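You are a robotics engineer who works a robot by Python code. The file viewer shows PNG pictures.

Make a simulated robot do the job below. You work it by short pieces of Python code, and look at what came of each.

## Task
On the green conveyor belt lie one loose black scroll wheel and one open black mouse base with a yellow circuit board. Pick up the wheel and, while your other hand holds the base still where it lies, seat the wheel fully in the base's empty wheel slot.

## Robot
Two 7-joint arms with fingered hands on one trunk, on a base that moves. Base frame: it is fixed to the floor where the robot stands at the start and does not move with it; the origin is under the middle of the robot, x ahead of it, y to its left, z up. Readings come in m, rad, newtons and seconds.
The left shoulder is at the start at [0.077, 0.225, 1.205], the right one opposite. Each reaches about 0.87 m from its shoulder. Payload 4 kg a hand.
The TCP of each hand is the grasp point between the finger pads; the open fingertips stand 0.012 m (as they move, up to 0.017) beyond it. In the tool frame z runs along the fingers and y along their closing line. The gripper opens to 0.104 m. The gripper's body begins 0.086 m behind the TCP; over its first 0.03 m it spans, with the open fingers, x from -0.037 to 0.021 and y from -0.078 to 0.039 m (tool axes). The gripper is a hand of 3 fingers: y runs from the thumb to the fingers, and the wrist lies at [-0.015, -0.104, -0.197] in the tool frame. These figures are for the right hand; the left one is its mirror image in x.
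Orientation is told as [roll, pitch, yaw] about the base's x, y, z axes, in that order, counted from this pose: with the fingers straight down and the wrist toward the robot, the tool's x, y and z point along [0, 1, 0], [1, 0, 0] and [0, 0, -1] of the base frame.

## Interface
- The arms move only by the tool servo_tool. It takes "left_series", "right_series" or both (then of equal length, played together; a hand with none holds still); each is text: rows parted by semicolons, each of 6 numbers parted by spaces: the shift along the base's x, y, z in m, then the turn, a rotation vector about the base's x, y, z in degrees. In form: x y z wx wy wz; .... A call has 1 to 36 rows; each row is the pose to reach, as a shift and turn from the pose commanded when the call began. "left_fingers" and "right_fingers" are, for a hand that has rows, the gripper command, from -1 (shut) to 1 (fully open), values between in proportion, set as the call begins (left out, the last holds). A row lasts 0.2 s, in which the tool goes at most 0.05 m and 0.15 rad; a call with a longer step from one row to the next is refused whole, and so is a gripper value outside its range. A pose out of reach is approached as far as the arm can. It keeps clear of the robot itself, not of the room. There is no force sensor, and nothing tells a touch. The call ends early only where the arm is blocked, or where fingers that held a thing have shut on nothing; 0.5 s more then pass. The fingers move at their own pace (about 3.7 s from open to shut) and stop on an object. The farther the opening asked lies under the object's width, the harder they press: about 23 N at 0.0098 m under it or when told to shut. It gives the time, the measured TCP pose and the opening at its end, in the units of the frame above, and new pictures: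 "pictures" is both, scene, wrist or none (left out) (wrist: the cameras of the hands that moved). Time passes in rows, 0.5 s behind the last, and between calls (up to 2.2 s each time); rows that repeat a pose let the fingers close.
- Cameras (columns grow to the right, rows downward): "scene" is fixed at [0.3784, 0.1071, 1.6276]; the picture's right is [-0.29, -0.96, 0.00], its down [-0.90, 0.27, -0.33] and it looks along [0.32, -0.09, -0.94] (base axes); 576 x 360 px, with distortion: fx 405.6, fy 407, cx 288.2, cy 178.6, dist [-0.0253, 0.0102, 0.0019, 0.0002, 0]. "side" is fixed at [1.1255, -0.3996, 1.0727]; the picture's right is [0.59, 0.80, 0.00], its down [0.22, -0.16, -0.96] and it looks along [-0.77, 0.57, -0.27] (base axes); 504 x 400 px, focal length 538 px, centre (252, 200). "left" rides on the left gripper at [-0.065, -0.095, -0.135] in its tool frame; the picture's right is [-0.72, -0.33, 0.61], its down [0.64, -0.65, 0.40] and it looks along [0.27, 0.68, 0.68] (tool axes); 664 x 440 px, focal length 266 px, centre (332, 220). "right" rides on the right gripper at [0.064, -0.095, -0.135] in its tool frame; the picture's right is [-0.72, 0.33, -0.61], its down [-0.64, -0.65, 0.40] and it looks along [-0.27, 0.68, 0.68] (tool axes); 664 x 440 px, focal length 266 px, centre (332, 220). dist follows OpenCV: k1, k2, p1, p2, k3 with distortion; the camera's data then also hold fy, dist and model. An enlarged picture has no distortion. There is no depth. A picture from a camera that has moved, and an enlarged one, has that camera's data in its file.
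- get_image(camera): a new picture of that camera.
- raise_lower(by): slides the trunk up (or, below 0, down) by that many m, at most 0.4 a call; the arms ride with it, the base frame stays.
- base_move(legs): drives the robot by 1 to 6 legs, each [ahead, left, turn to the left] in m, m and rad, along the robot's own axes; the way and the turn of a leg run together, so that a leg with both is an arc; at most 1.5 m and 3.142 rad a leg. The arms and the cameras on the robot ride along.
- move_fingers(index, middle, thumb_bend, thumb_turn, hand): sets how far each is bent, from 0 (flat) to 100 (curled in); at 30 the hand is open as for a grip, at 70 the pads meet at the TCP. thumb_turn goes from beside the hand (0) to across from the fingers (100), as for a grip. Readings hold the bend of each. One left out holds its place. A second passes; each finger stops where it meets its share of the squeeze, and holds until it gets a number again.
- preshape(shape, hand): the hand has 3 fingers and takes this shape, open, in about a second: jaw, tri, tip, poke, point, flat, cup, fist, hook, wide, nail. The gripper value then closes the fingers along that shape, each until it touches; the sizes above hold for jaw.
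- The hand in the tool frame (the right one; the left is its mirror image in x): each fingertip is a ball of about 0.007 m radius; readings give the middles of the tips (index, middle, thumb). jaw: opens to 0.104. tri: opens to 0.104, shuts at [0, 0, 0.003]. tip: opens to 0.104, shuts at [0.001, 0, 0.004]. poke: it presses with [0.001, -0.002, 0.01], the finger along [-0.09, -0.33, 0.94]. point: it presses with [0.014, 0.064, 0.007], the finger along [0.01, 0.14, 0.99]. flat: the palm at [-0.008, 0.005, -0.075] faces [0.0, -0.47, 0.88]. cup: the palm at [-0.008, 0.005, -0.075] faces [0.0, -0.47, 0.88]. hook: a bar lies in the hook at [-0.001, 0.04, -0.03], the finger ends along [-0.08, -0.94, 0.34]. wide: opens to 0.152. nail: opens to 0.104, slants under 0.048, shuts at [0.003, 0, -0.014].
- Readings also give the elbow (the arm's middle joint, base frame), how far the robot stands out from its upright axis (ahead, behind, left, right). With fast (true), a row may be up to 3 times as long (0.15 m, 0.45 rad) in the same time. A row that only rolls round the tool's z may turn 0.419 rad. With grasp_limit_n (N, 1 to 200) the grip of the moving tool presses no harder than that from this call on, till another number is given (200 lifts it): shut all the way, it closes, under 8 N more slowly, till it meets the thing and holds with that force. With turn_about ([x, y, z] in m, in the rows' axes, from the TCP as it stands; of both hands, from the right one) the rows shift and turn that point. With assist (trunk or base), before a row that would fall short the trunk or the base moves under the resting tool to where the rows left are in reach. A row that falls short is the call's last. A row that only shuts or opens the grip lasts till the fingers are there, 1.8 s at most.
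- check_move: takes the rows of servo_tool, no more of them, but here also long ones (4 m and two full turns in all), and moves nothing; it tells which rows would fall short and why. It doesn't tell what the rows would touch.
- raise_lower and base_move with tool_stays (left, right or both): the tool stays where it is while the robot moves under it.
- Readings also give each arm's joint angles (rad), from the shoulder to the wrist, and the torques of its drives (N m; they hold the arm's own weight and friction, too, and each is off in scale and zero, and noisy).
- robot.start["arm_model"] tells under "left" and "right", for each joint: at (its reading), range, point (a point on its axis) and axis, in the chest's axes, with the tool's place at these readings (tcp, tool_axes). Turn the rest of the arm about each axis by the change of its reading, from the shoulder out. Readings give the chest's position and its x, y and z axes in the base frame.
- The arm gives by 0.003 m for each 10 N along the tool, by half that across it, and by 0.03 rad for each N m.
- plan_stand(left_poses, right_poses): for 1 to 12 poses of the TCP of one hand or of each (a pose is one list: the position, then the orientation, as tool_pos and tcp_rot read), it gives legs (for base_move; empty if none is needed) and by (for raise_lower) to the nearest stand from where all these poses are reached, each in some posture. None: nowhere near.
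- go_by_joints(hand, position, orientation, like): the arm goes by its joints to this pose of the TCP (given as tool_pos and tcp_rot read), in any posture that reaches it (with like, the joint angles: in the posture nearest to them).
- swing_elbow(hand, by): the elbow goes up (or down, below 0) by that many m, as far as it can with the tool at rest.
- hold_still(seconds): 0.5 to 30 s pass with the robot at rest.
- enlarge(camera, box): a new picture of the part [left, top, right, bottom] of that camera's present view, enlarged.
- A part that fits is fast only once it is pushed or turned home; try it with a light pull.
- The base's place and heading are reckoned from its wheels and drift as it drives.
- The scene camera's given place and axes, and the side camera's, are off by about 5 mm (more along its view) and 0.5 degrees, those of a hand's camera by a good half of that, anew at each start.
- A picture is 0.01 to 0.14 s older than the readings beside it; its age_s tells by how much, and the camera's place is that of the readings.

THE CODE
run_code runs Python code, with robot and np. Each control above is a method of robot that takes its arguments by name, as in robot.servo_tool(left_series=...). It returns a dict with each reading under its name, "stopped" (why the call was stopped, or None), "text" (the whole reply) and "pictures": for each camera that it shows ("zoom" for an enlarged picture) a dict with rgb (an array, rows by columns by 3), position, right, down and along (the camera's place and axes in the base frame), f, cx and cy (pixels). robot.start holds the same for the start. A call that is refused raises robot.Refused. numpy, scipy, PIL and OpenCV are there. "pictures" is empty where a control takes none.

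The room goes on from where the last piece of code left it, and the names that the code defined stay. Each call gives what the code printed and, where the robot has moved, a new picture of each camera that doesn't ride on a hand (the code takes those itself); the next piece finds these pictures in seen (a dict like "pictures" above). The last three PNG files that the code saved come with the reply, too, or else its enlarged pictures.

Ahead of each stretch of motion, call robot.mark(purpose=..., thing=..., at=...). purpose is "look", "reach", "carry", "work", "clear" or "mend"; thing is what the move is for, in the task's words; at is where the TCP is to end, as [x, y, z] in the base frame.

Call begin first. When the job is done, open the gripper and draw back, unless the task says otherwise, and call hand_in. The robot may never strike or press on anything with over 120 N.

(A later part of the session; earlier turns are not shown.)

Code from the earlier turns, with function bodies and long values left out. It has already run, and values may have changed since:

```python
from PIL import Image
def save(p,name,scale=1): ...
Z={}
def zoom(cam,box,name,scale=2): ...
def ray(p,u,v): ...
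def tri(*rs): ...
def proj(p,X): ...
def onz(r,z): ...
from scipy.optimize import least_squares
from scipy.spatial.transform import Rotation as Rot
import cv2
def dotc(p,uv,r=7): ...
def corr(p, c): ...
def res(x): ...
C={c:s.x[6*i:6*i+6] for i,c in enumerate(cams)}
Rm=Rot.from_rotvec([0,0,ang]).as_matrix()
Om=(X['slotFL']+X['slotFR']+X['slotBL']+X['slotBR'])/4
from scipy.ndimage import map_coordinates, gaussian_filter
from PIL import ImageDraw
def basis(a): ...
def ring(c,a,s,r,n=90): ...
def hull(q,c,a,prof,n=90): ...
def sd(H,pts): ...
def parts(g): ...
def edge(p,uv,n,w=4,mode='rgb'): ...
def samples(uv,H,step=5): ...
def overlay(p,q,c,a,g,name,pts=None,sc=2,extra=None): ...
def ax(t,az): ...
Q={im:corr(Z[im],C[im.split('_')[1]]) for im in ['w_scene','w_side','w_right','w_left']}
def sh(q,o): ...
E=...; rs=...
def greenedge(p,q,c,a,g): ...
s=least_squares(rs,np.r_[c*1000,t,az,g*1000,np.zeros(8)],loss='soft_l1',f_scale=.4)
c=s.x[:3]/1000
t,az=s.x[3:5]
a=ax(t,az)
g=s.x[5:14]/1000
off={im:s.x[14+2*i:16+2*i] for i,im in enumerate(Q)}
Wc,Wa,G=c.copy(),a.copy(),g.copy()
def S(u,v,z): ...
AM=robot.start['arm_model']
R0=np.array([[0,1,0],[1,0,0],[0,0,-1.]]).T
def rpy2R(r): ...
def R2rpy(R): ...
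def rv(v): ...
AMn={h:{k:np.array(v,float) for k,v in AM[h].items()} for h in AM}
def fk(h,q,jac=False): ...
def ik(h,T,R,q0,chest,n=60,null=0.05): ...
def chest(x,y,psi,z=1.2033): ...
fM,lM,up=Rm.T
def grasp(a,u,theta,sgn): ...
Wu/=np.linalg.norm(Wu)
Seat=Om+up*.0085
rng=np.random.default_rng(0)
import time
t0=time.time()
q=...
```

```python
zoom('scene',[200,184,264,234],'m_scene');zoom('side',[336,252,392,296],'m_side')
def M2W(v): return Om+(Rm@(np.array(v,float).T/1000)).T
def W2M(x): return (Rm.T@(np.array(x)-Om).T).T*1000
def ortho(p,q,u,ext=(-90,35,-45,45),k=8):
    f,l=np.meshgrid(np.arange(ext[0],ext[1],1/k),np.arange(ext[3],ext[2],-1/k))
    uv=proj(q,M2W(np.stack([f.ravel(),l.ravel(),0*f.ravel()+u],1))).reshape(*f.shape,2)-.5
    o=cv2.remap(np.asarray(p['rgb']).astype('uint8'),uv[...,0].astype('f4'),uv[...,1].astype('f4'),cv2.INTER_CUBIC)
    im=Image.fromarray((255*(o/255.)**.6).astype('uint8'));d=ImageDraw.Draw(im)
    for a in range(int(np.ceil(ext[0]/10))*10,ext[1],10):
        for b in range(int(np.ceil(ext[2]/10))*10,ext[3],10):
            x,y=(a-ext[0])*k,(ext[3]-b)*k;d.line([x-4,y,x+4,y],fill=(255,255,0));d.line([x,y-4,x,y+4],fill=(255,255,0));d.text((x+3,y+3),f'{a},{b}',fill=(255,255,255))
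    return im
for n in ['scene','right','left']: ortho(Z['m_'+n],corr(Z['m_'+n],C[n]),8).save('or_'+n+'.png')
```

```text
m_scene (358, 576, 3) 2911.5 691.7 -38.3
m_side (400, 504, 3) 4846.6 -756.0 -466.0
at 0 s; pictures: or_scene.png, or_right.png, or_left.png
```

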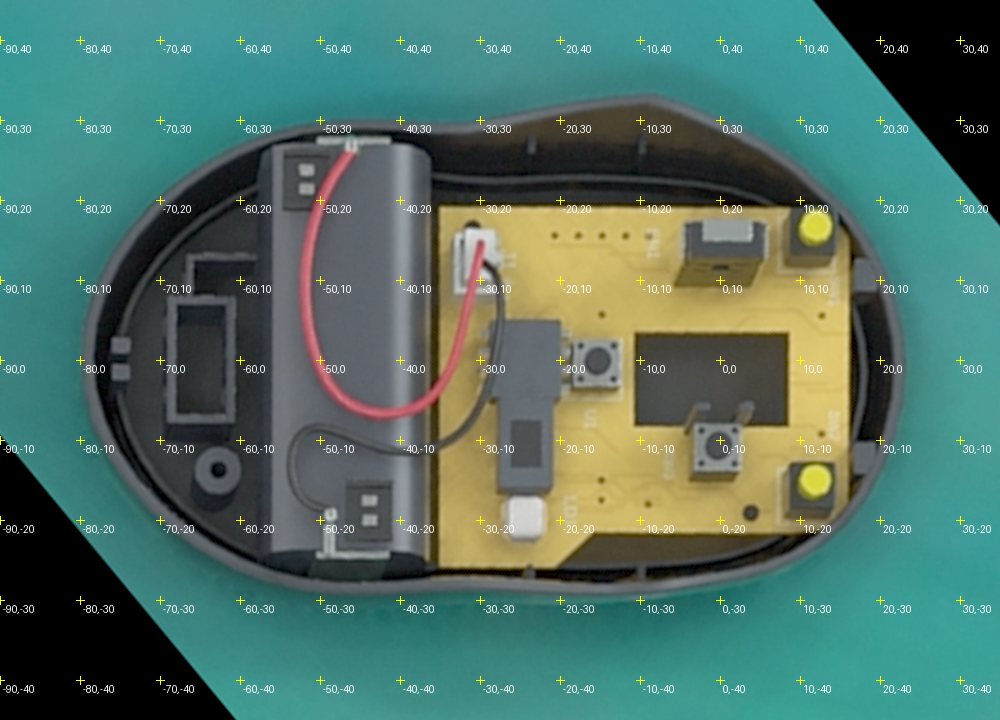

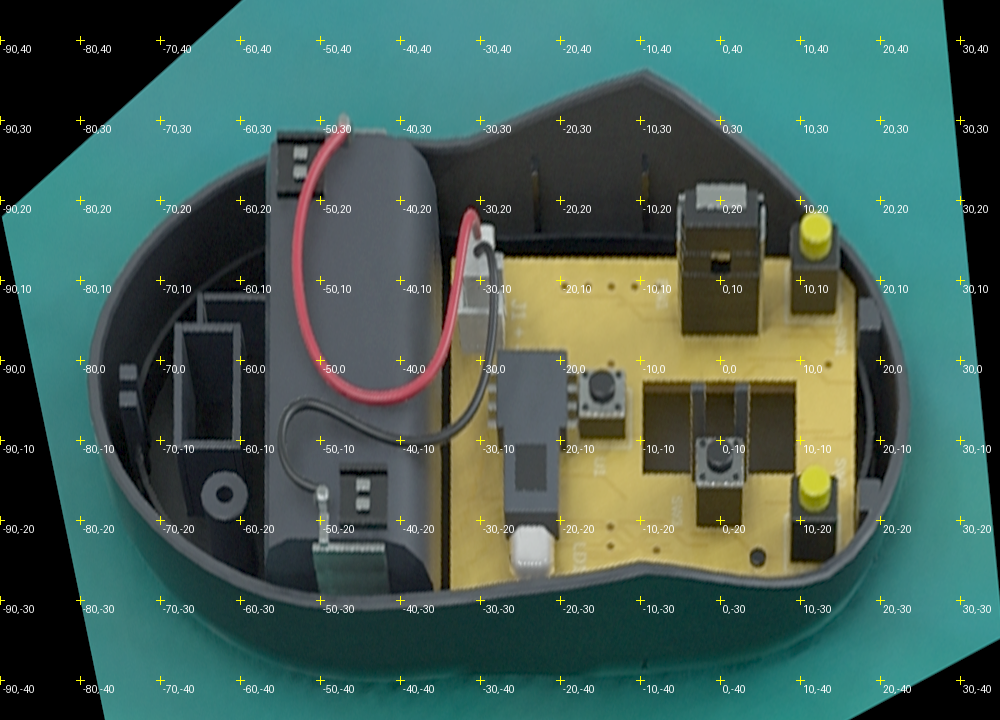

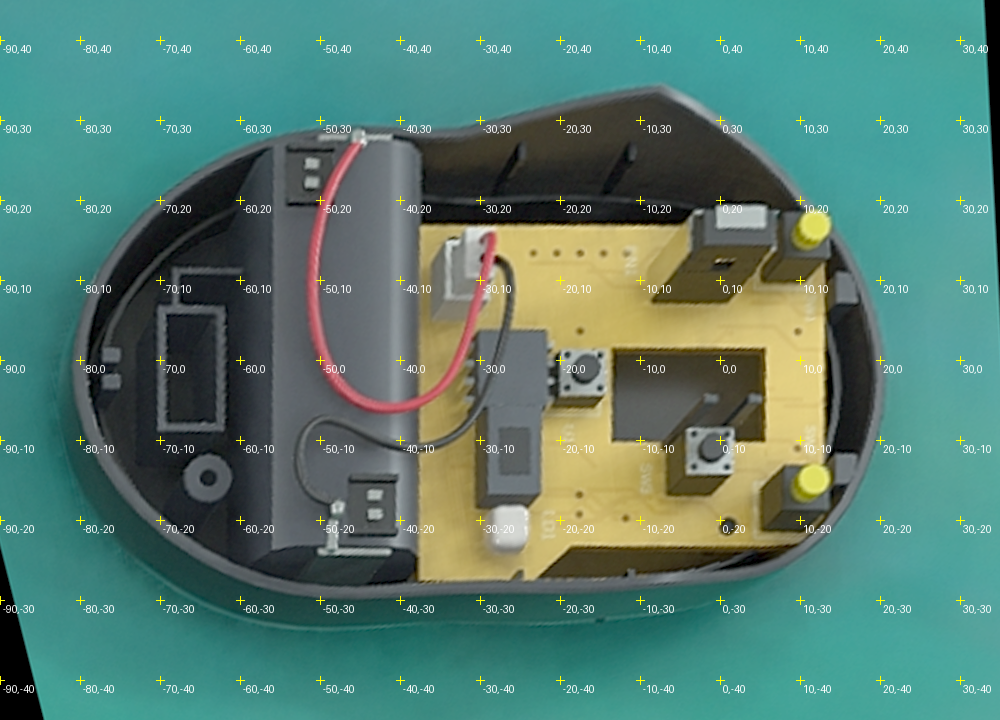

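```python
def holdR(rho):
    z=-(np.cos(rho)*up-np.sin(rho)*fM);y=lM;return np.stack([np.cross(y,z),y,z],1)
HL=M2W([-46,1.6,5]);RL=holdR(np.radians(38))
def placeR(th,tilt=4.5): return rv(lM*np.radians(tilt))@grasp(lM,up,np.radians(th),-1)
out=[]
for th in [25,32,40]:
  for b in [(x,y,ps,z) for x in [.2,.24] for y in [.14,.2,.26] for ps in [0,.2,.4] for z in [1.2033,1.28]]:
    r=[ik('right',Wc,grasp(Wa,Wu,np.radians(th),-1),[.97,.79,-1.35,1.07,1.58,-1.84,2.7],chest(*b)),ik('right',Seat,placeR(th),[.88,.68,-1.26,1.33,1.98,-1.38,-1.13],chest(*b)),ik('left',HL,RL,AMn['left']['at'],chest(*b))]
    if max(x[1] for x in r)<1e-3: out.append((min(x[3] for x in r),th,b,[(x[0].round(2),round(x[2][3,2],2)) for x in r]))
for th in [25,32,40]:
    for o in sorted([o for o in out if o[1]==th],key=lambda o:-o[0])[:5]: print(round(o[0],2),o[1:3],*o[3],sep='\n   ')
th=32
pp=[list(Wc)+list(R2rpy(grasp(Wa,Wu,np.radians(th),-1))),list(Seat)+list(R2rpy(placeR(th)))]
print(np.array(pp))
print(robot.plan_stand(right_poses=[[float(v) for v in p] for p in pp],left_poses=[[float(v) for v in list(HL)+list(R2rpy(RL))]])['text'])
```

```text
0.28
   (25, (0.24, 0.26, 0.4, 1.28))
   (array([ 0.66,  0.92, -1.18,  0.78,  1.46, -1.72,  2.29]), np.float64(1.13))
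   (array([ 0.34,  0.9 , -0.82,  1.35,  1.8 , -1.44, -1.48]), np.float64(1.09))
   (array([-0.07, -0.09, -1.11,  1.45, -0.74, -0.82,  1.79]), np.float64(0.96))
0.27
   (25, (0.24, 0.2, 0.4, 1.28))
   (array([ 0.72,  0.87, -1.24,  0.83,  1.52, -1.74,  2.42]), np.float64(1.13))
   (array([ 0.42,  0.8 , -0.85,  1.33,  1.76, -1.42, -1.38]), np.float64(1.08))
   (array([-0.09,  0.03, -1.02,  1.59, -0.62, -0.78,  1.66]), np.float64(0.96))
0.27
   (25, (0.24, 0.26, 0.4, 1.2033))
   (array([ 0.79,  1.17, -1.37,  1.11,  1.68, -1.74,  2.42]), np.float64(1.13))
   (array([ 0.37,  1.08, -0.82,  1.6 ,  1.92, -1.44, -1.34]), np.float64(1.06))
   (array([-0.05, -0.07, -1.15,  1.7 , -0.63, -1.04,  1.65]), np.float64(0.88))
0.27
   (25, (0.24, 0.2, 0.4, 1.2033))
   (array([ 0.87,  1.1 , -1.43,  1.15,  1.73, -1.74,  2.54]), np.float64(1.13))
   (array([ 0.46,  0.96, -0.86,  1.58,  1.87, -1.42, -1.23]), np.float64(1.04))
   (array([-0.06,  0.06, -1.06,  1.83, -0.52, -1.01,  1.56]), np.float64(0.88))
0.26
   (25, (0.24, 0.14, 0.4, 1.2033))
   (array([ 0.94,  1.01, -1.47,  1.15,  1.78, -1.74,  2.64]), np.float64(1.12))
   (array([ 0.54,  0.83, -0.89,  1.52,  1.83, -1.41, -1.14]), np.float64(1.02))
   (array([-0.07,  0.17, -0.96,  1.93, -0.38, -0.97,  1.47]), np.float64(0.88))
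0.34
   (32, (0.24, 0.2, 0.4, 1.28))
   (array([ 0.71,  0.94, -1.26,  1.02,  1.49, -1.67,  2.59]), np.float64(1.14))
   (array([ 0.48,  0.74, -0.89,  1.2 ,  1.79, -1.52, -1.36]), np.float64(1.07))
   (array([-0.09,  0.03, -1.02,  1.59, -0.62, -0.78,  1.66]), np.float64(0.96))
0.33
   (32, (0.24, 0.26, 0.4, 1.2033))
   (array([ 0.78,  1.22, -1.36,  1.26,  1.61, -1.68,  2.57]), np.float64(1.14))
   (array([ 0.44,  1.03, -0.88,  1.5 ,  1.95, -1.53, -1.3 ]), np.float64(1.05))
   (array([-0.05, -0.07, -1.15,  1.7 , -0.63, -1.04,  1.65]), np.float64(0.88))
0.32
   (32, (0.24, 0.14, 0.4, 1.28))
   (array([ 0.77,  0.85, -1.3 ,  1.  ,  1.52, -1.69,  2.68]), np.float64(1.14))
   (array([ 0.55,  0.61, -0.9 ,  1.12,  1.76, -1.51, -1.3 ]), np.float64(1.06))
   (array([-0.11,  0.14, -0.92,  1.69, -0.47, -0.73,  1.54]), np.float64(0.96))
0.31
   (32, (0.24, 0.2, 0.4, 1.2033))
   (array([ 0.87,  1.15, -1.43,  1.29,  1.67, -1.68,  2.69]), np.float64(1.14))
   (array([ 0.52,  0.91, -0.9 ,  1.47,  1.91, -1.51, -1.2 ]), np.float64(1.04))
   (array([-0.06,  0.06, -1.06,  1.83, -0.52, -1.01,  1.56]), np.float64(0.88))
0.31
   (32, (0.24, 0.26, 0.4, 1.28))
   (array([ 0.64,  1.01, -1.21,  0.98,  1.45, -1.65,  2.48]), np.float64(1.15))
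   (array([ 0.41,  0.85, -0.87,  1.23,  1.83, -1.54, -1.45]), np.float64(1.09))
   (array([-0.07, -0.09, -1.11,  1.45, -0.74, -0.82,  1.79]), np.float64(0.96))
0.31
   (40, (0.24, 0.26, 0.4, 1.28))
   (array([ 0.59,  1.06, -1.18,  1.15,  1.35, -1.61,  2.66]), np.float64(1.15))
   (array([ 0.48,  0.77, -0.92,  1.07,  1.84, -1.65, -1.43]), np.float64(1.08))
   (array([-0.07, -0.09, -1.11,  1.45, -0.74, -0.82,  1.79]), np.float64(0.96))
0.29
   (40, (0.24, 0.26, 0.2, 1.2033))
   (array([ 0.95,  0.99, -1.41,  1.22,  1.45, -1.72,  2.69]), np.float64(1.12))
   (array([ 0.73,  0.71, -1.08,  1.17,  1.94, -1.72, -1.29]), np.float64(1.04))
   (array([-0.1 , -0.  , -1.05,  1.8 , -0.69, -1.08,  1.71]), np.float64(0.88))
0.29
   (40, (0.2, 0.26, 0.4, 1.2033))
   (array([ 0.79,  1.17, -1.31,  1.19,  1.49, -1.68,  2.63]), np.float64(1.13))
   (array([ 0.59,  0.89, -0.94,  1.17,  1.97, -1.72, -1.34]), np.float64(1.04))
   (array([ 0.08, -0.11, -1.11,  1.59, -0.56, -1.04,  1.68]), np.float64(0.89))
0.27
   (40, (0.24, 0.2, 0.2, 1.28))
   (array([ 0.82,  0.69, -1.24,  0.94,  1.25, -1.73,  2.67]), np.float64(1.12))
   (array([ 0.73,  0.36, -0.98,  0.71,  1.71, -1.73, -1.45]), np.float64(1.07))
   (array([-0.17,  0.09, -0.91,  1.69, -0.69, -0.81,  1.75]), np.float64(0.96))
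0.27
   (40, (0.2, 0.2, 0.4, 1.28))
   (array([ 0.72,  0.88, -1.18,  0.93,  1.32, -1.68,  2.63]), np.float64(1.14))
   (array([ 0.63,  0.55, -0.86,  0.75,  1.75, -1.73, -1.47]), np.float64(1.07))
   (array([ 0.02, -0.02, -1.  ,  1.48, -0.56, -0.77,  1.67]), np.float64(0.96))
[[ 0.7799 -0.0451  0.7625 -0.3876  0.     -2.1327]
 [ 0.6579  0.1372  0.7686  0.5585 -0.0785  2.1577]]
legs: [[0.3, 0.075, 0.0], [0.0, 0.0, 0.262]]
by: -0.1
at 0 s; pictures: scene, side
```

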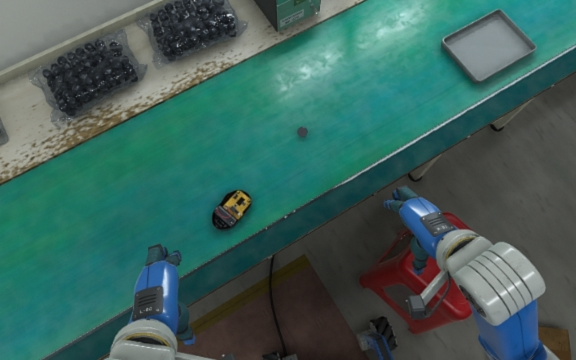

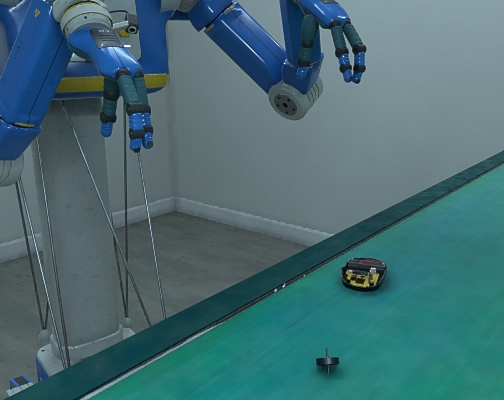

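```python
p=zoom('scene',[240,210,480,360],'floor');q=corr(p,C['scene'])
im=Image.open('floor.png');im=Image.fromarray((255*(np.asarray(im)/255.)**.6).astype('uint8'));d=ImageDraw.Draw(im)
for x in np.arange(.1,.8,.1):
    for y in np.arange(-.6,.4,.1):
        u,v=proj(q,np.array([x,y,0]))*2;d.ellipse([u-2,v-2,u+2,v+2],fill=(255,255,0));d.text((u+3,v),f'{x:.1f},{y:.1f}')
def arc(leg,s,pt):
    a,b,ps=np.array(leg)*s;S_,C_=np.sinc(ps/np.pi),(1-np.cos(ps))/max(ps,1e-9)
    return np.array([S_*a-C_*b,C_*a+S_*b,0])+rv(np.array([0,0,ps]))@np.array(pt)
for pt in [(.32,-.25,0),(.16,-.25,0)]:
    d.line([tuple(proj(q,arc([.267,.164,.38],s,pt))*2) for s in np.linspace(0,1,20)],fill=(0,255,255),width=2)
im.save('floor.png')
```

```text
floor (358, 576, 3) 966.2 115.5 -74.7
at 0 s; pictures: floor.png
```

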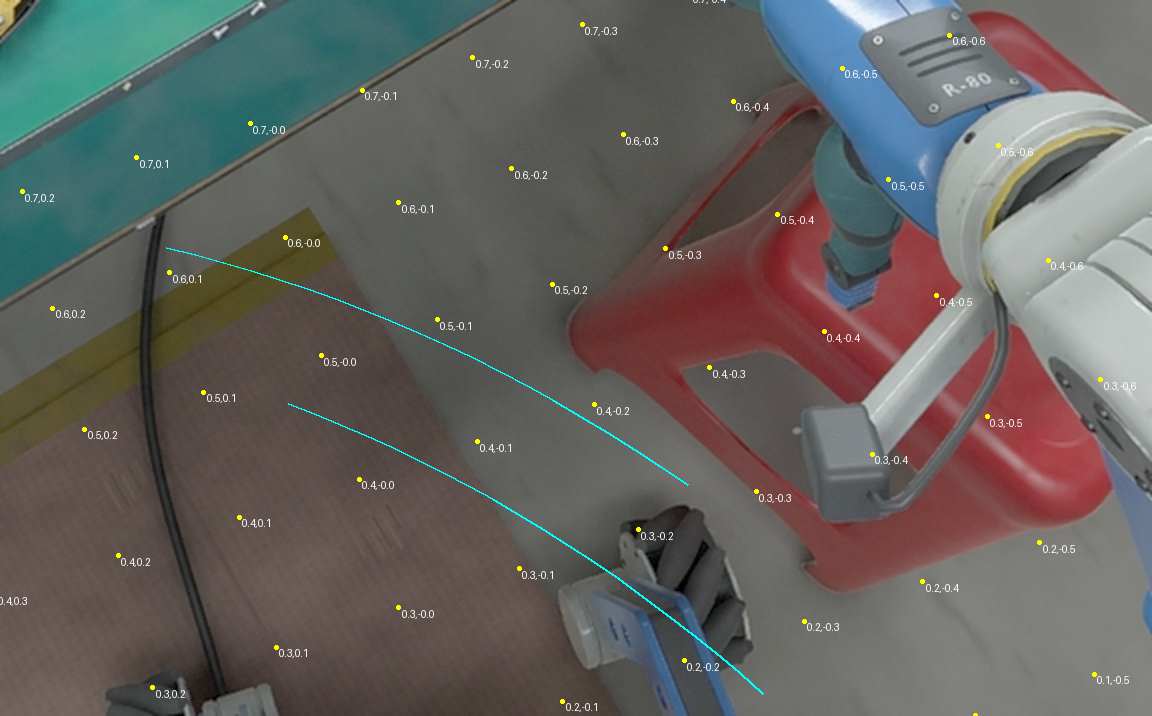

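```python
robot.mark(purpose='reach',thing='scroll wheel',at=[0.70,0.27,0.96])
r=robot.base_move(legs=[[0.267,0.164,0.38]]);print(r['text'])
for c_ in ['left','right']:
    p=robot.get_image(camera=c_)['pictures'][c_]; save(p,c_+'.png',1.5);Z[c_]=p
```

```text
clock: 2.8
left_tool_pos: [0.5813, 0.6128, 1.0298]
left_tcp_rot: [-0.001, 0.001, 0.363]
left_grip_width: 0.1037
left_shape: jaw
left_bend: [30.0, 30.0, 30.0, 97.0]
left_fingertips: [[-0.0061, 0.0579, 0.0027], [0.0112, 0.0591, 0.0039], [0.0004, -0.0594, 0.0014]]
left_joint angles: [0.36, 0.642, 0.042, 2.426, 0.642, -2.005, 0.562]
left_joint torques: [6.82, 9.13, 3.97, 3.62, -0.2, 0.77, 0.0]
left_elbow: [0.2885, 0.6745, 0.9774]
right_tool_pos: [0.7084, 0.2732, 0.9614]
right_tcp_rot: [0.001, 0.0, 0.364]
right_grip_width: 0.1035
right_shape: jaw
right_bend: [30.0, 30.0, 30.0, 97.0]
right_fingertips: [[0.0058, 0.0583, 0.0019], [-0.0112, 0.0592, 0.0034], [-0.0002, -0.0587, 0.0017]]
right_joint angles: [0.278, 0.091, -0.311, 2.368, -0.077, -1.991, 0.361]
right_joint torques: [7.9, -0.45, 1.46, 4.82, -0.09, 0.7, 0.0]
right_elbow: [0.4986, 0.0558, 0.9021]
trunk travel left (down, up): [-0.618, 0.322]
robot x, y, heading: [0.2394, 0.2153, 0.367]
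stands out: [0.536, 0.346, 0.485, 0.306]
chest position: [0.2408, 0.2166, 1.2059]
chest axes: [[0.9346, 0.3557, -0.0015], [-0.3557, 0.9346, -0.0008], [0.0011, 0.0013, 1.0]]
at 3 s; pictures: scene, side, left.png, right.png
```

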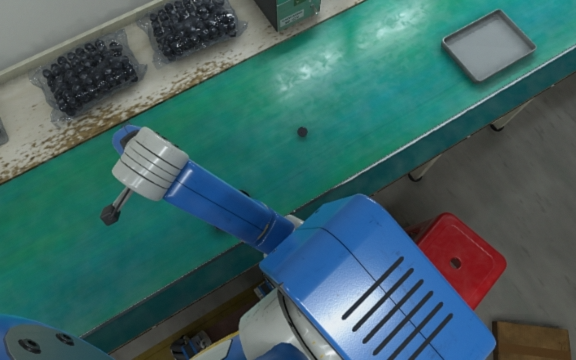

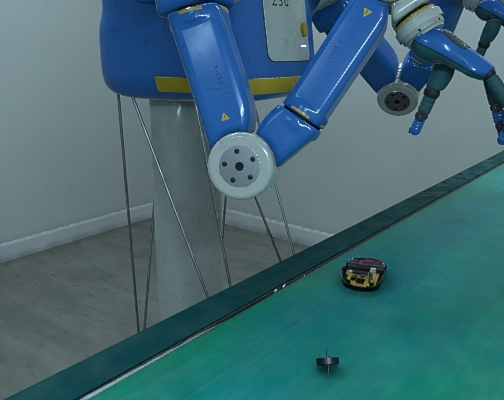

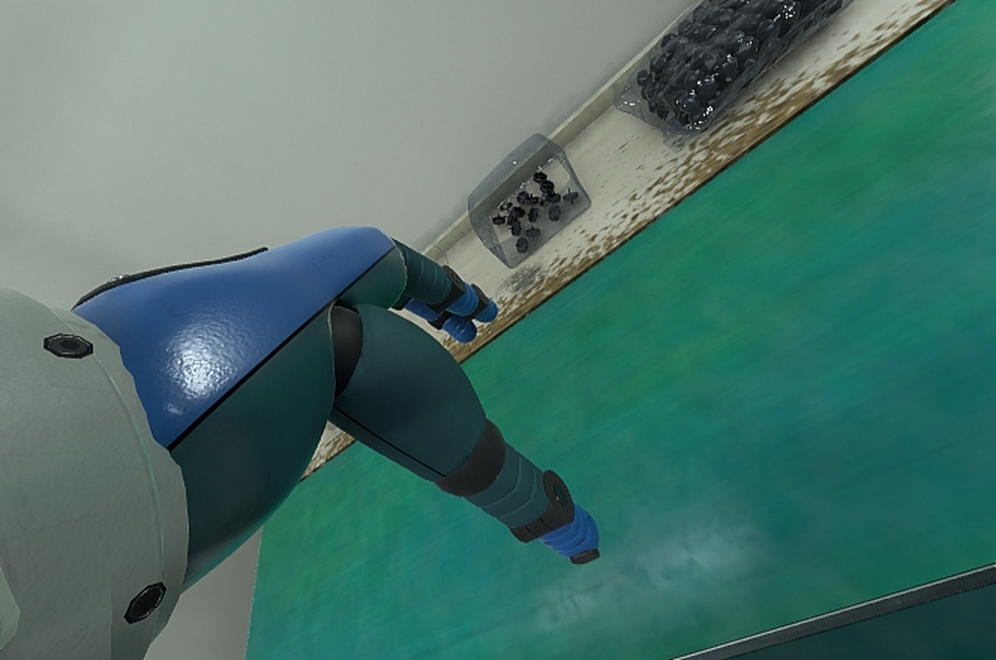

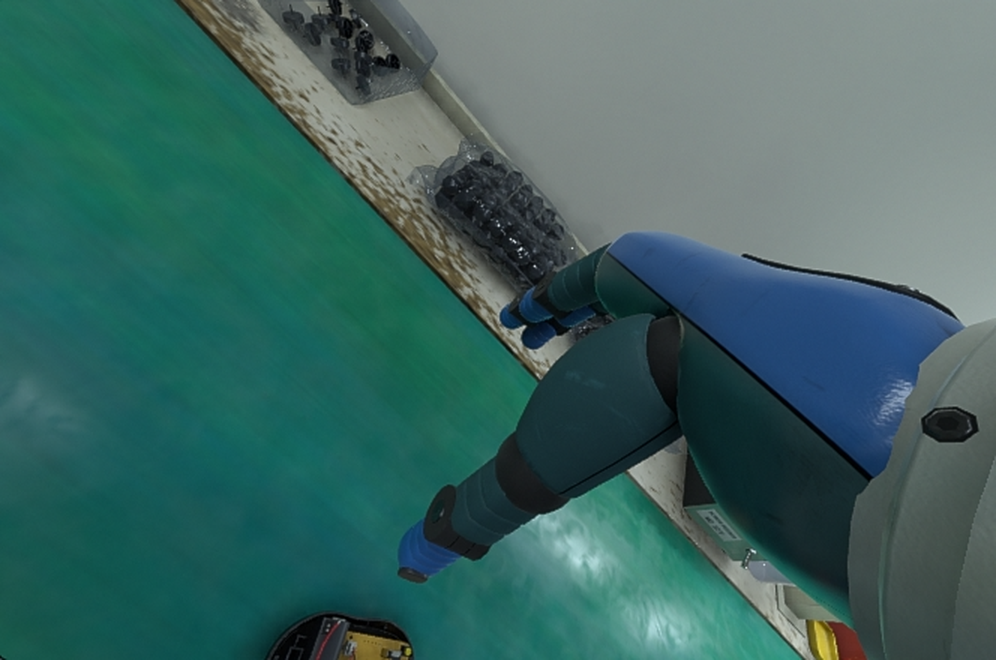

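```python
last=r
def pose(h,r=None):
    r=r or last;return np.array(r[h+'_tool_pos']),rpy2R(r[h+'_tcp_rot'])
def prof(n,acc=0.2):
    t=(np.arange(n)+.5)/n;v=np.minimum(1,np.minimum(t,1-t)/acc);return np.cumsum(v)/v.sum()
def rows(path,p0,R0_): return '; '.join(' '.join(f'{v:.5f}' for v in np.r_[p-p0,np.degrees(Rot.from_matrix(R@R0_.T).as_rotvec())]) for p,R in path)
def steps(path,p0,R0_):
    P_=[(p0,R0_)]+path
    return max(np.linalg.norm(a[0]-b[0]) for a,b in zip(P_,P_[1:])),max(Rot.from_matrix(a[1]@b[1].T).magnitude() for a,b in zip(P_,P_[1:]))
def bez(pts,s):
    pts=[np.array(p) for p in pts]
    while len(pts)>1: pts=[(1-s)*a+s*b for a,b in zip(pts,pts[1:])]
    return pts[0]
TH=30
RG=grasp(Wa,Wu,np.radians(TH),-1);p0,Rr=pose('right');pre=Wc-RG[:,2]*0.045
e0,e1=R2rpy(Rr),R2rpy(RG);print(e0,e1,pre)
path=[(bez([p0,p0+[.06,-.12,0],pre-RG[:,2]*.09,pre],s),rpy2R(e0+(e1-e0)*np.array([s**2,s,s]))) for s in prof(24)]
print(steps(path,p0,Rr))
print(robot.check_move(right_series=rows(path+[(Wc,RG)],p0,Rr))['text'])
```

```text
[0.001 0.    0.364] [-0.4225  0.     -2.1327] [ 0.7955 -0.0549  0.8036]
(np.float64(0.025885782431230478), 0.1351300337044852)
every row is in reach
right fingertips at the last pose, as now bent (base frame): [[0.752, -0.097, 0.756], [0.738, -0.09, 0.762], [0.81, 0.004, 0.76]]
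at 3 s; pictures: scene, side
```

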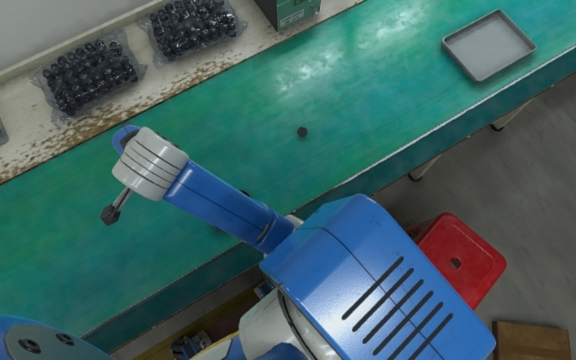

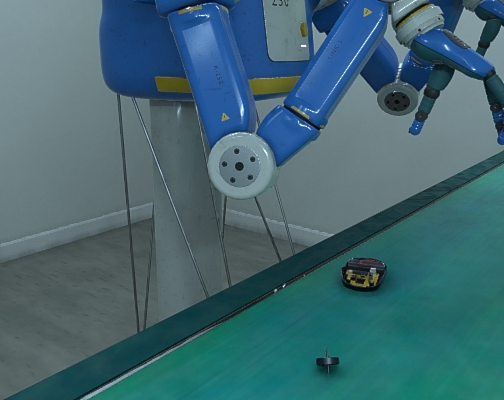

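```python
robot.mark(purpose='reach',thing='scroll wheel',at=[float(v) for v in Wc])
r=robot.preshape(shape='tip',hand='right')
r=robot.servo_tool(right_series=rows(path,p0,Rr),right_fingers=-0.27);last=r;print(r['text'])
CMD={'right':path[-1],'left':pose('left')}
p=robot.get_image(camera='right')['pictures']['right']; save(p,'right.png',2);Z['right']=p
zoom('side',[275,280,395,390],'g_side')
```

```text
clock: 9.7
left_tool_pos: [0.5808, 0.6109, 1.0301]
left_tcp_rot: [0.001, 0.001, 0.365]
left_grip_width: 0.1037
left_shape: jaw
left_bend: [30.0, 30.0, 30.0, 97.0]
left_fingertips: [[-0.0061, 0.0579, 0.0027], [0.0112, 0.0591, 0.0039], [0.0004, -0.0594, 0.0014]]
left_joint angles: [0.358, 0.642, 0.042, 2.428, 0.641, -2.004, 0.562]
left_joint torques: [6.96, 8.85, 3.96, 3.47, -0.12, 0.68, -0.01]
left_elbow: [0.2878, 0.6713, 0.9787]
right_tool_pos: [0.7949, -0.0558, 0.801]
right_tcp_rot: [-0.423, -0.001, -2.133]
right_grip_width: 0.0377
right_shape: tip
right_bend: [55.0, 93.0, 56.0, 100.0]
right_fingertips: [[-0.0005, 0.0259, 0.0041], [-0.0096, -0.0041, -0.0472], [-0.0005, -0.0268, 0.003]]
right_joint angles: [0.805, -0.017, 1.196, 1.241, -1.346, -2.009, 1.325]
right_joint torques: [13.33, 5.48, -4.4, 5.19, -0.53, 0.0, -0.03]
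right_elbow: [0.6139, 0.1279, 0.9903]
right joints allow a turn about the tool's z of: [1.047, -2.618]
trunk travel left (down, up): [-0.618, 0.322]
robot x, y, heading: [0.2394, 0.2152, 0.367]
stands out: [0.61, 0.346, 0.484, 0.518]
chest position: [0.2422, 0.2174, 1.2063]
chest axes: [[0.9346, 0.3557, -0.0024], [-0.3557, 0.9346, -0.0002], [0.0022, 0.001, 1.0]]
g_side (400, 504, 3) 1958.2 -49.8 -290.9
at 10 s; pictures: scene, side, right.png, g_side.png
```

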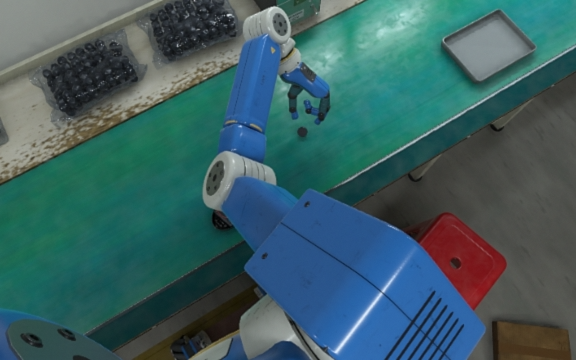

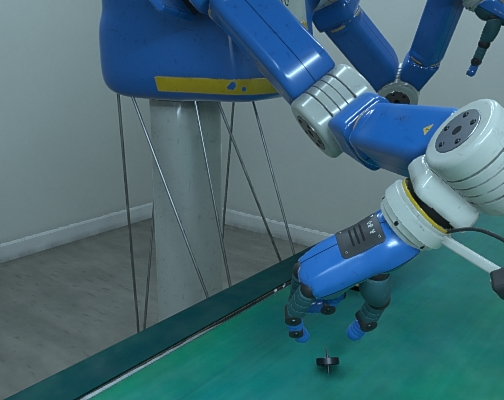

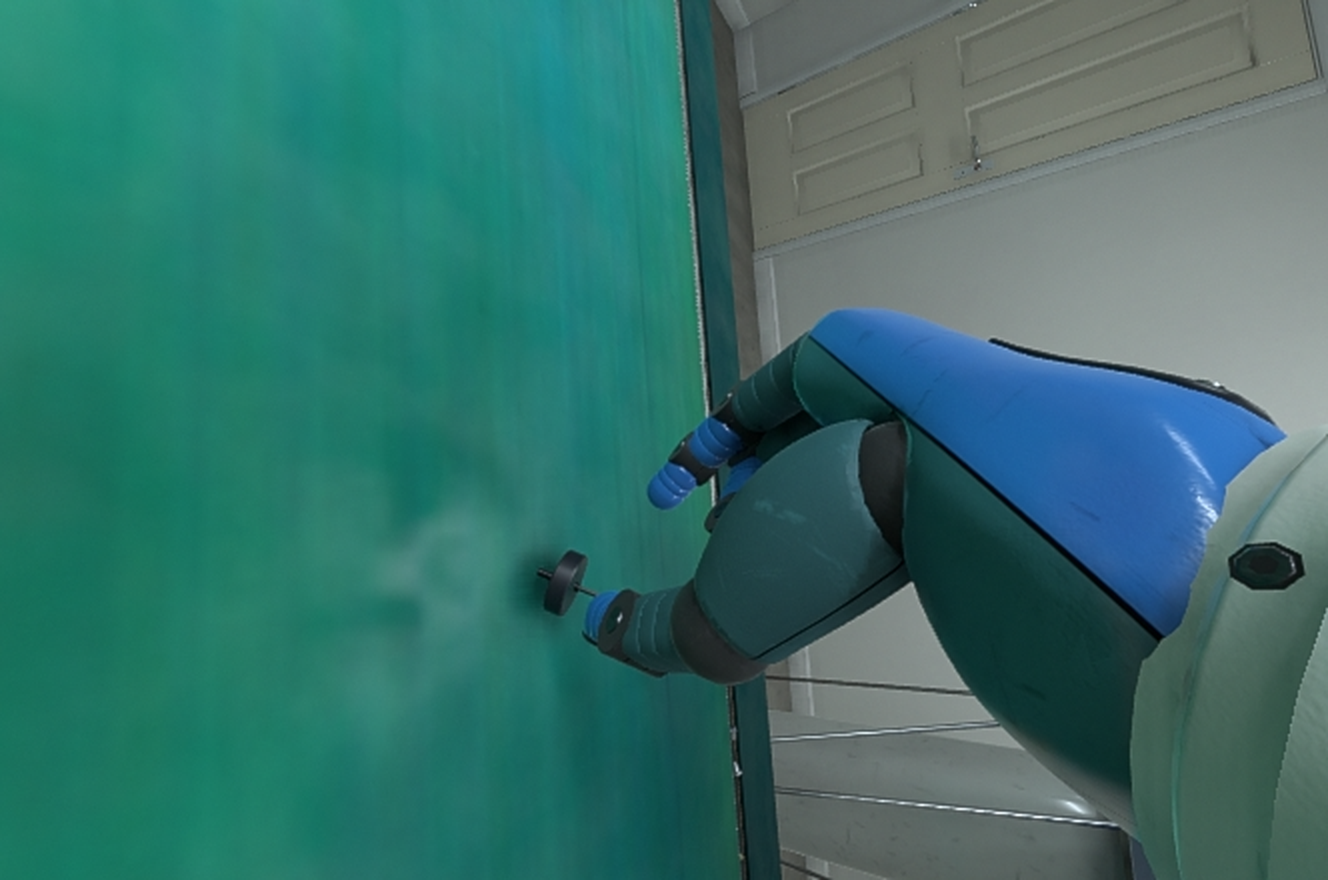

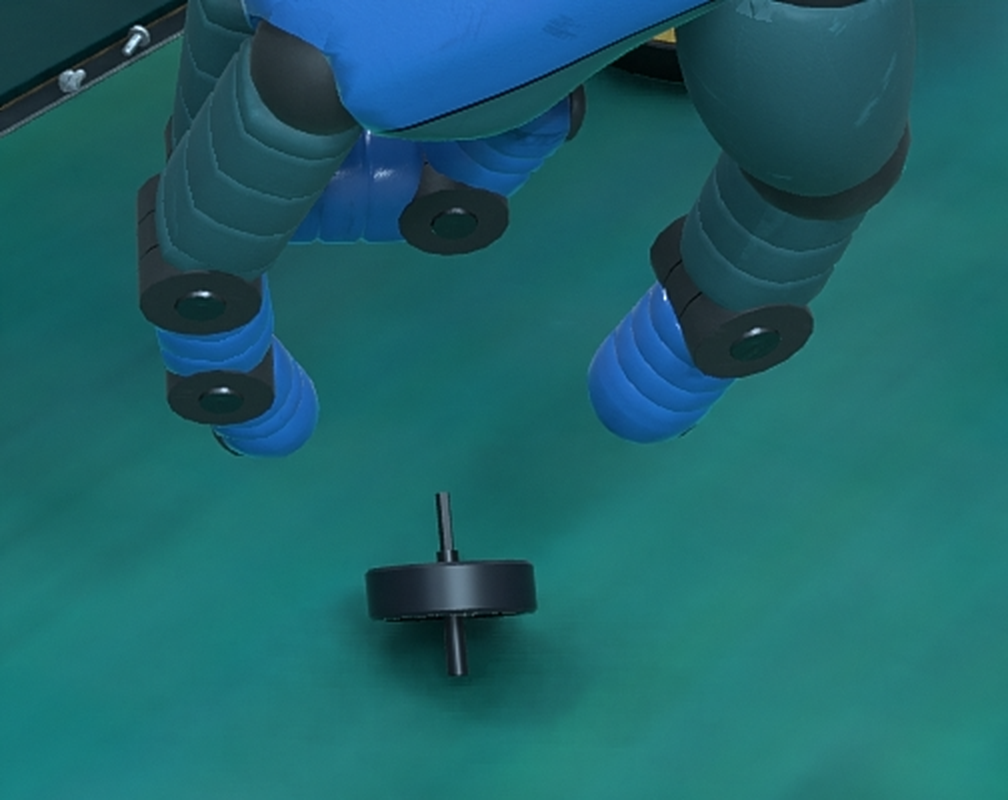

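```python
zoom('side',[280,315,370,380],'g_side');zoom('scene',[284,104,330,140],'g_scene');zoom('right',[258,232,358,328],'g_right')
def tipsW(h,r=None):
    r=r or last;p,R=pose(h,r);return p+np.array(r[h+'_fingertips'])@R.T
def ballring(q,c,r):
    d=c-q['position'];d/=np.linalg.norm(d);x=ring(c,d,0,r,40);return np.vstack([x,x[:1]])
T=tipsW('right')
for n in ['side','scene','right']:
    q=corr(Z['g_'+n],C[n]);overlay(Z['g_'+n],q,Wc,Wa,G,'g_'+n+'.png',extra=[ballring(q,T[0],.007),ballring(q,T[2],.0078)])
```

```text
g_side (400, 504, 3) 3015.6 -156.8 -626.0
g_scene (358, 576, 3) 4033.8 100.9 741.1
g_right (440, 664, 3) 1217.1 442.0 -55.0
at 10 s; pictures: g_side.png, g_scene.png, g_right.png
```

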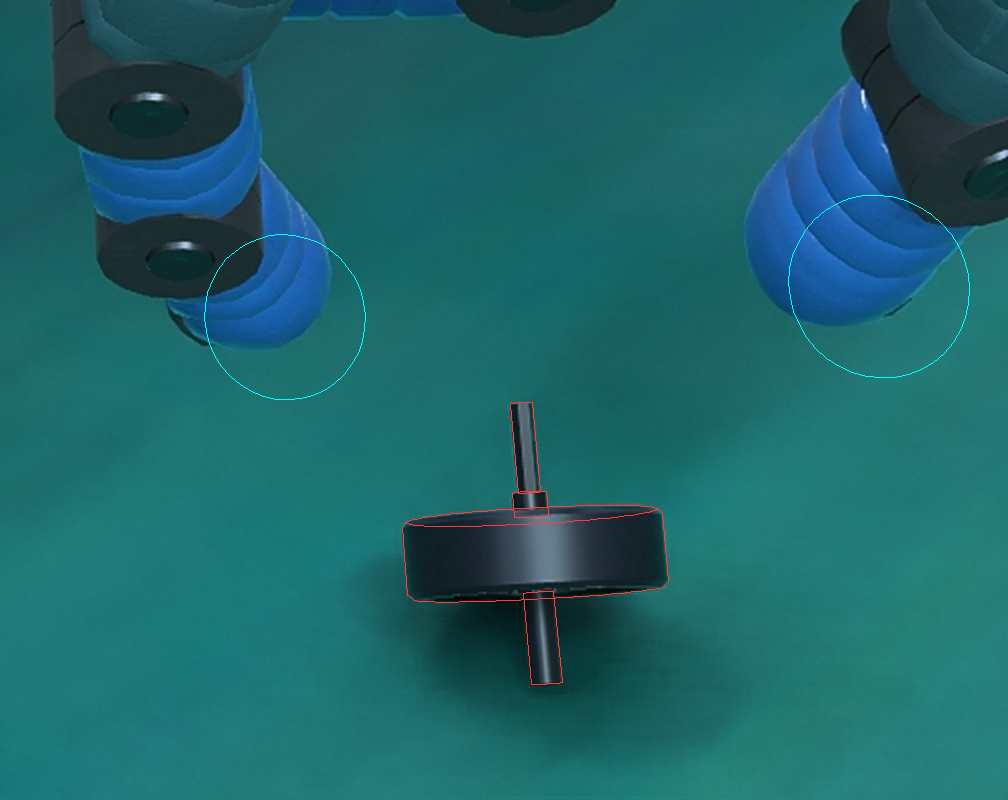

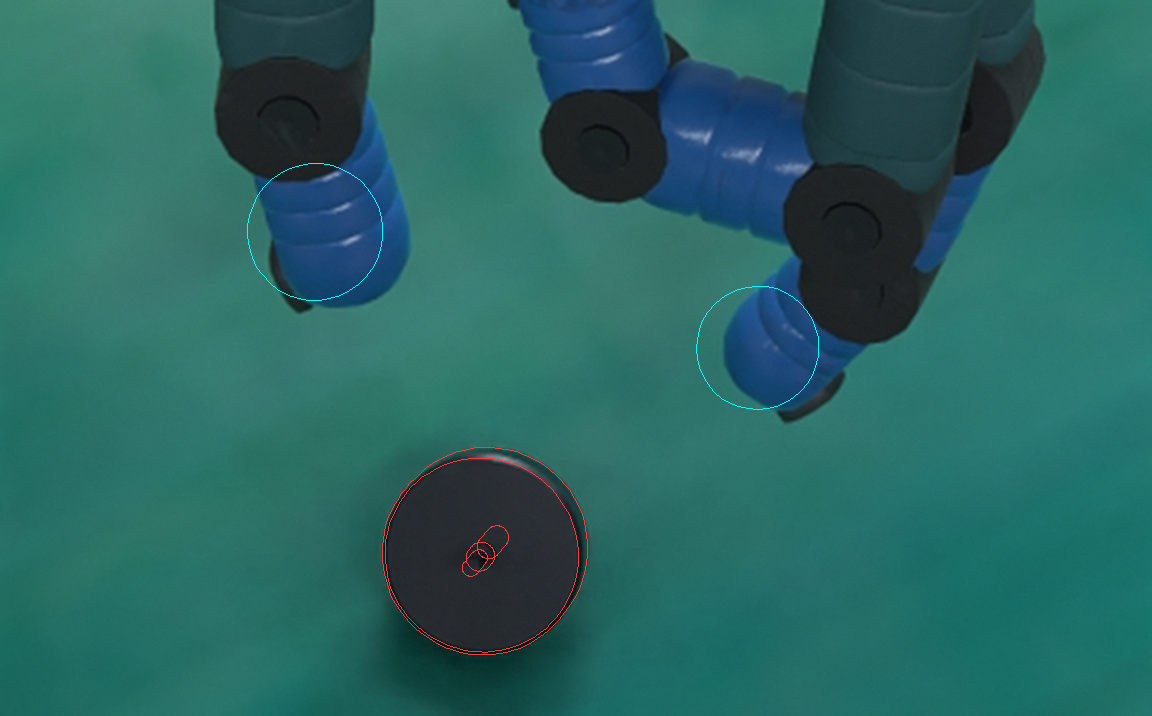

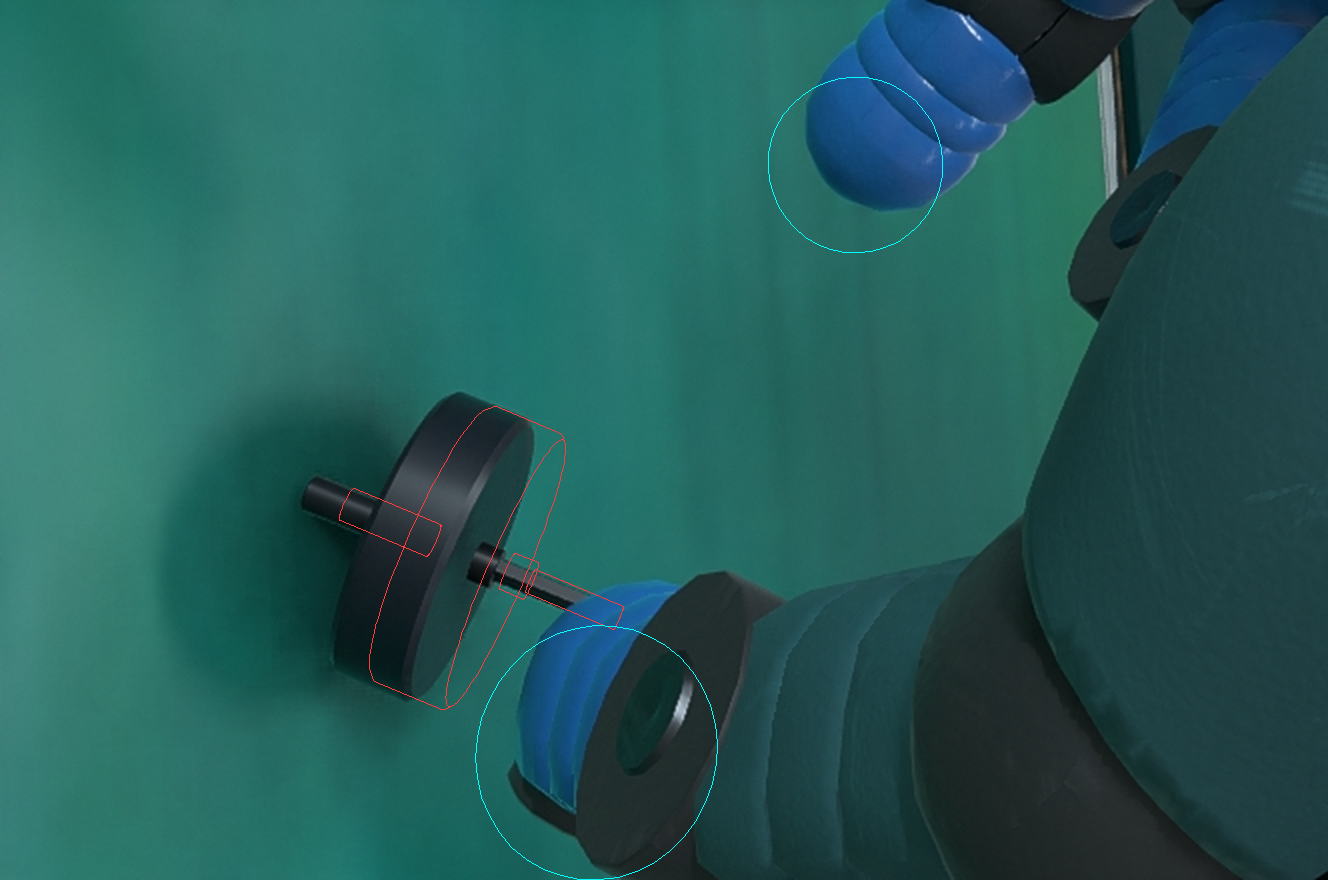

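```python
def balledges(p,uv,r,a0,a1,w=5):
    L=[]
    for an in np.radians(np.linspace(a0,a1,25)):
        n=np.array([np.cos(an),np.sin(an)]);e,gr,ok=edge(p,(np.array(uv)+r*n)/2,n,w=w)
        if ok and gr>4:L.append(e)
    return np.array(L)
def fitball(views,c0):
    def f(x):
        out=[]
        for q,e in views:
            for u,v in e:
                o,d=ray(q,u,v);out.append(np.linalg.norm(np.cross(x[:3]-o*1000,d))-x[3])
        return np.array(out)
    s=least_squares(f,np.r_[c0*1000,7],loss='soft_l1',f_scale=.1);return s.x[:3]/1000,s.x[3],s.fun.std()
qs={n:corr(Z['g_'+n],C[n]) for n in ['side','scene','right']}
bi=fitball([(qs['side'],balledges(Z['g_side'],(252,269),78,-20,110)),(qs['scene'],balledges(Z['g_scene'],(783,350),58,105,220))],T[0])
bt=fitball([(qs['side'],balledges(Z['g_side'],(834,236),89,70,205)),(qs['scene'],balledges(Z['g_scene'],(345,241),65,-15,105))],T[2])
print(bi,bt,(bi[0]-T[0])*1000,(bt[0]-T[2])*1000)
print(proj(qs['right'],bi[0])*2,proj(qs['right'],bt[0])*2)
Wy=RG[:,1];WB=np.stack([Wa,Wy,Wu],1)
print('in wheel frame',WB.T@(bi[0]-Wc)*1000,WB.T@(bt[0]-Wc)*1000)
for n in ['side','scene']: overlay(Z['g_'+n],qs[n],Wc,Wa,G,'g_'+n+'.png',extra=[ballring(qs[n],bi[0],bi[1]/1000),ballring(qs[n],bt[0],bt[1]/1000)])
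r=robot.get_image(camera='side');print({k:v for k,v in r.items() if k.startswith('right')})
```

```text
(array([ 0.7768, -0.0783,  0.8013]), np.float64(6.6360550912081235), np.float64(0.1443543686400514)) (array([ 0.8039, -0.0343,  0.8022]), np.float64(7.656956740010352), np.float64(0.07121398621803303)) [-2.4976 -1.7     3.8204] [-3.8977 -2.0992  3.7744]
[913.4798 147.4612] [682.0407 721.2705]
in wheel frame [22.669  29.7307 34.8747] [ 23.6984 -21.8864  34.9931]
{}
at 10 s; pictures: g_side.png, g_scene.png
```

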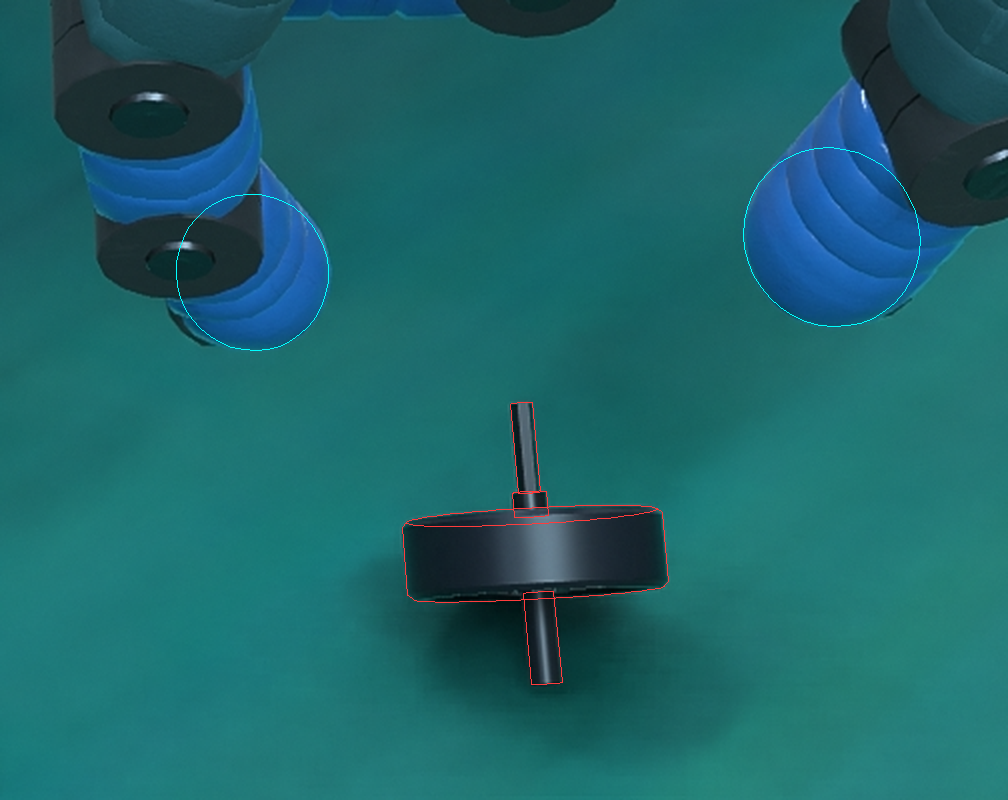

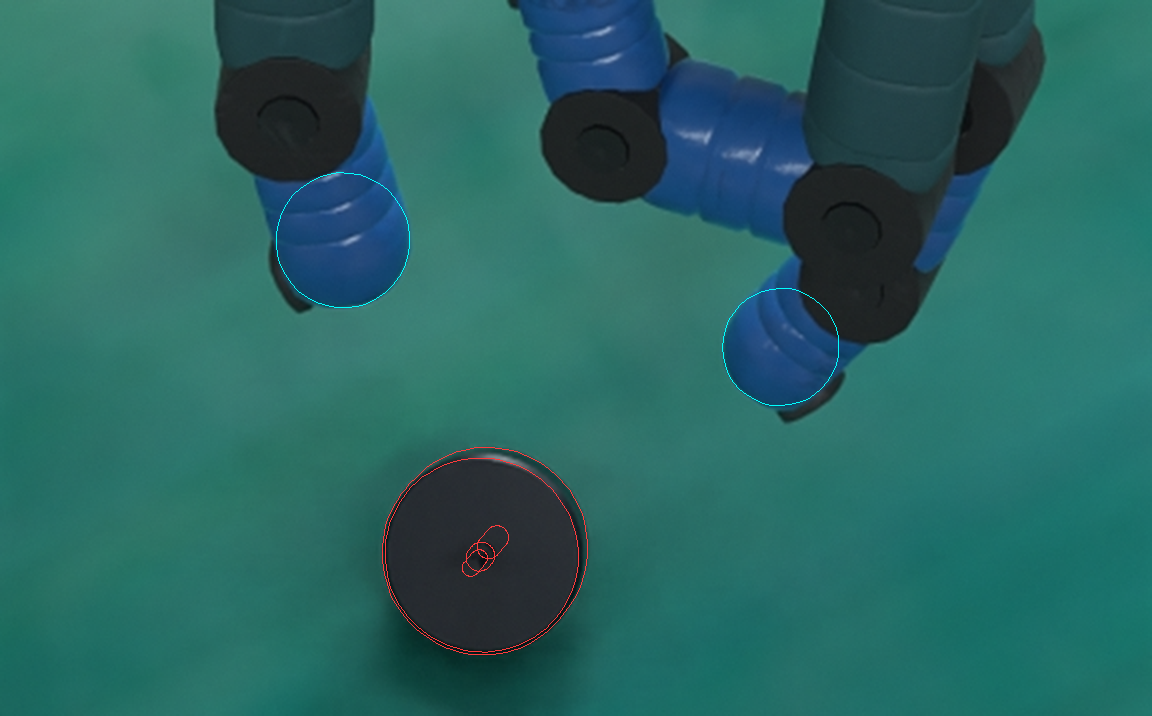

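```python
def go(h,path,**kw):
    global last
    r=robot.servo_tool(**{h+'_series':rows(path,*CMD[h])},**kw);last=r;CMD[h]=path[-1]
    print('stopped',r['stopped'],'t',r['clock'],*[f'{k}={r[h+"_"+k]}' for k in ['tool_pos','tcp_rot','grip_width','fingertips','joint angles','joint torques']],'cmd',CMD[h][0],R2rpy(CMD[h][1]),sep=' | ');return r
def line(h,dp,w=np.zeros(3),n=5,about=None,acc=.3):
    p,R=CMD[h];o=np.zeros(3) if about is None else about
    return [(p+dp*s+o-rv(w*s)@o,rv(w*s)@R) for s in prof(n,acc)]
d=-WB@np.array([23.2,4.4,31.9])/1000
w=np.cross(Wy,Wa)*0.015
p,R=CMD['right']
path=[(bez([p,p+d-R[:,2]*.022,p+d],s),rv(w*s)@R) for s in prof(7,.35)]
r=go('right',path,right_fingers=-0.39)
zoom('side',[295,335,361,385],'g_side');zoom('scene',[282,116,324,144],'g_scene');zoom('right',[280,225,370,310],'g_right')
T=tipsW('right');oi,ot=np.array([-2.5,-1.7,3.8])/1000,np.array([-3.9,-2.1,3.8])/1000
qs={n:corr(Z['g_'+n],C[n]) for n in ['side','scene','right']}
for n in ['side','scene']: overlay(Z['g_'+n],qs[n],Wc,Wa,G,'g_'+n+'.png',extra=[ballring(qs[n],T[0]+oi,.0067),ballring(qs[n],T[2]+ot,.0077)])
```

```text
stopped | None | t | 11.4 | tool_pos=[0.7868, -0.0453, 0.7652] | tcp_rot=[-0.424, -0.012, -2.14] | grip_width=0.0292 | fingertips=[[0.0003, 0.0222, 0.0042], [-0.0096, -0.0041, -0.0472], [0.0002, -0.0241, 0.0033]] | joint angles=[0.747, -0.03, 1.155, 1.175, -1.264, -1.991, 1.435] | joint torques=[13.1, 6.09, -4.04, 4.88, -0.42, -0.22, 0.05] | cmd | [ 0.7875 -0.0447  0.7661] | [-0.4225 -0.0122 -2.1415]
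g_side (400, 504, 3) 4112.2 -328.4 -1021.8
g_scene (358, 576, 3) 5186.3 98.2 799.3
g_right (440, 664, 3) 1374.6 368.2 -25.9
at 11 s; pictures: scene, side, g_right.png, g_side.png, g_scene.png
```

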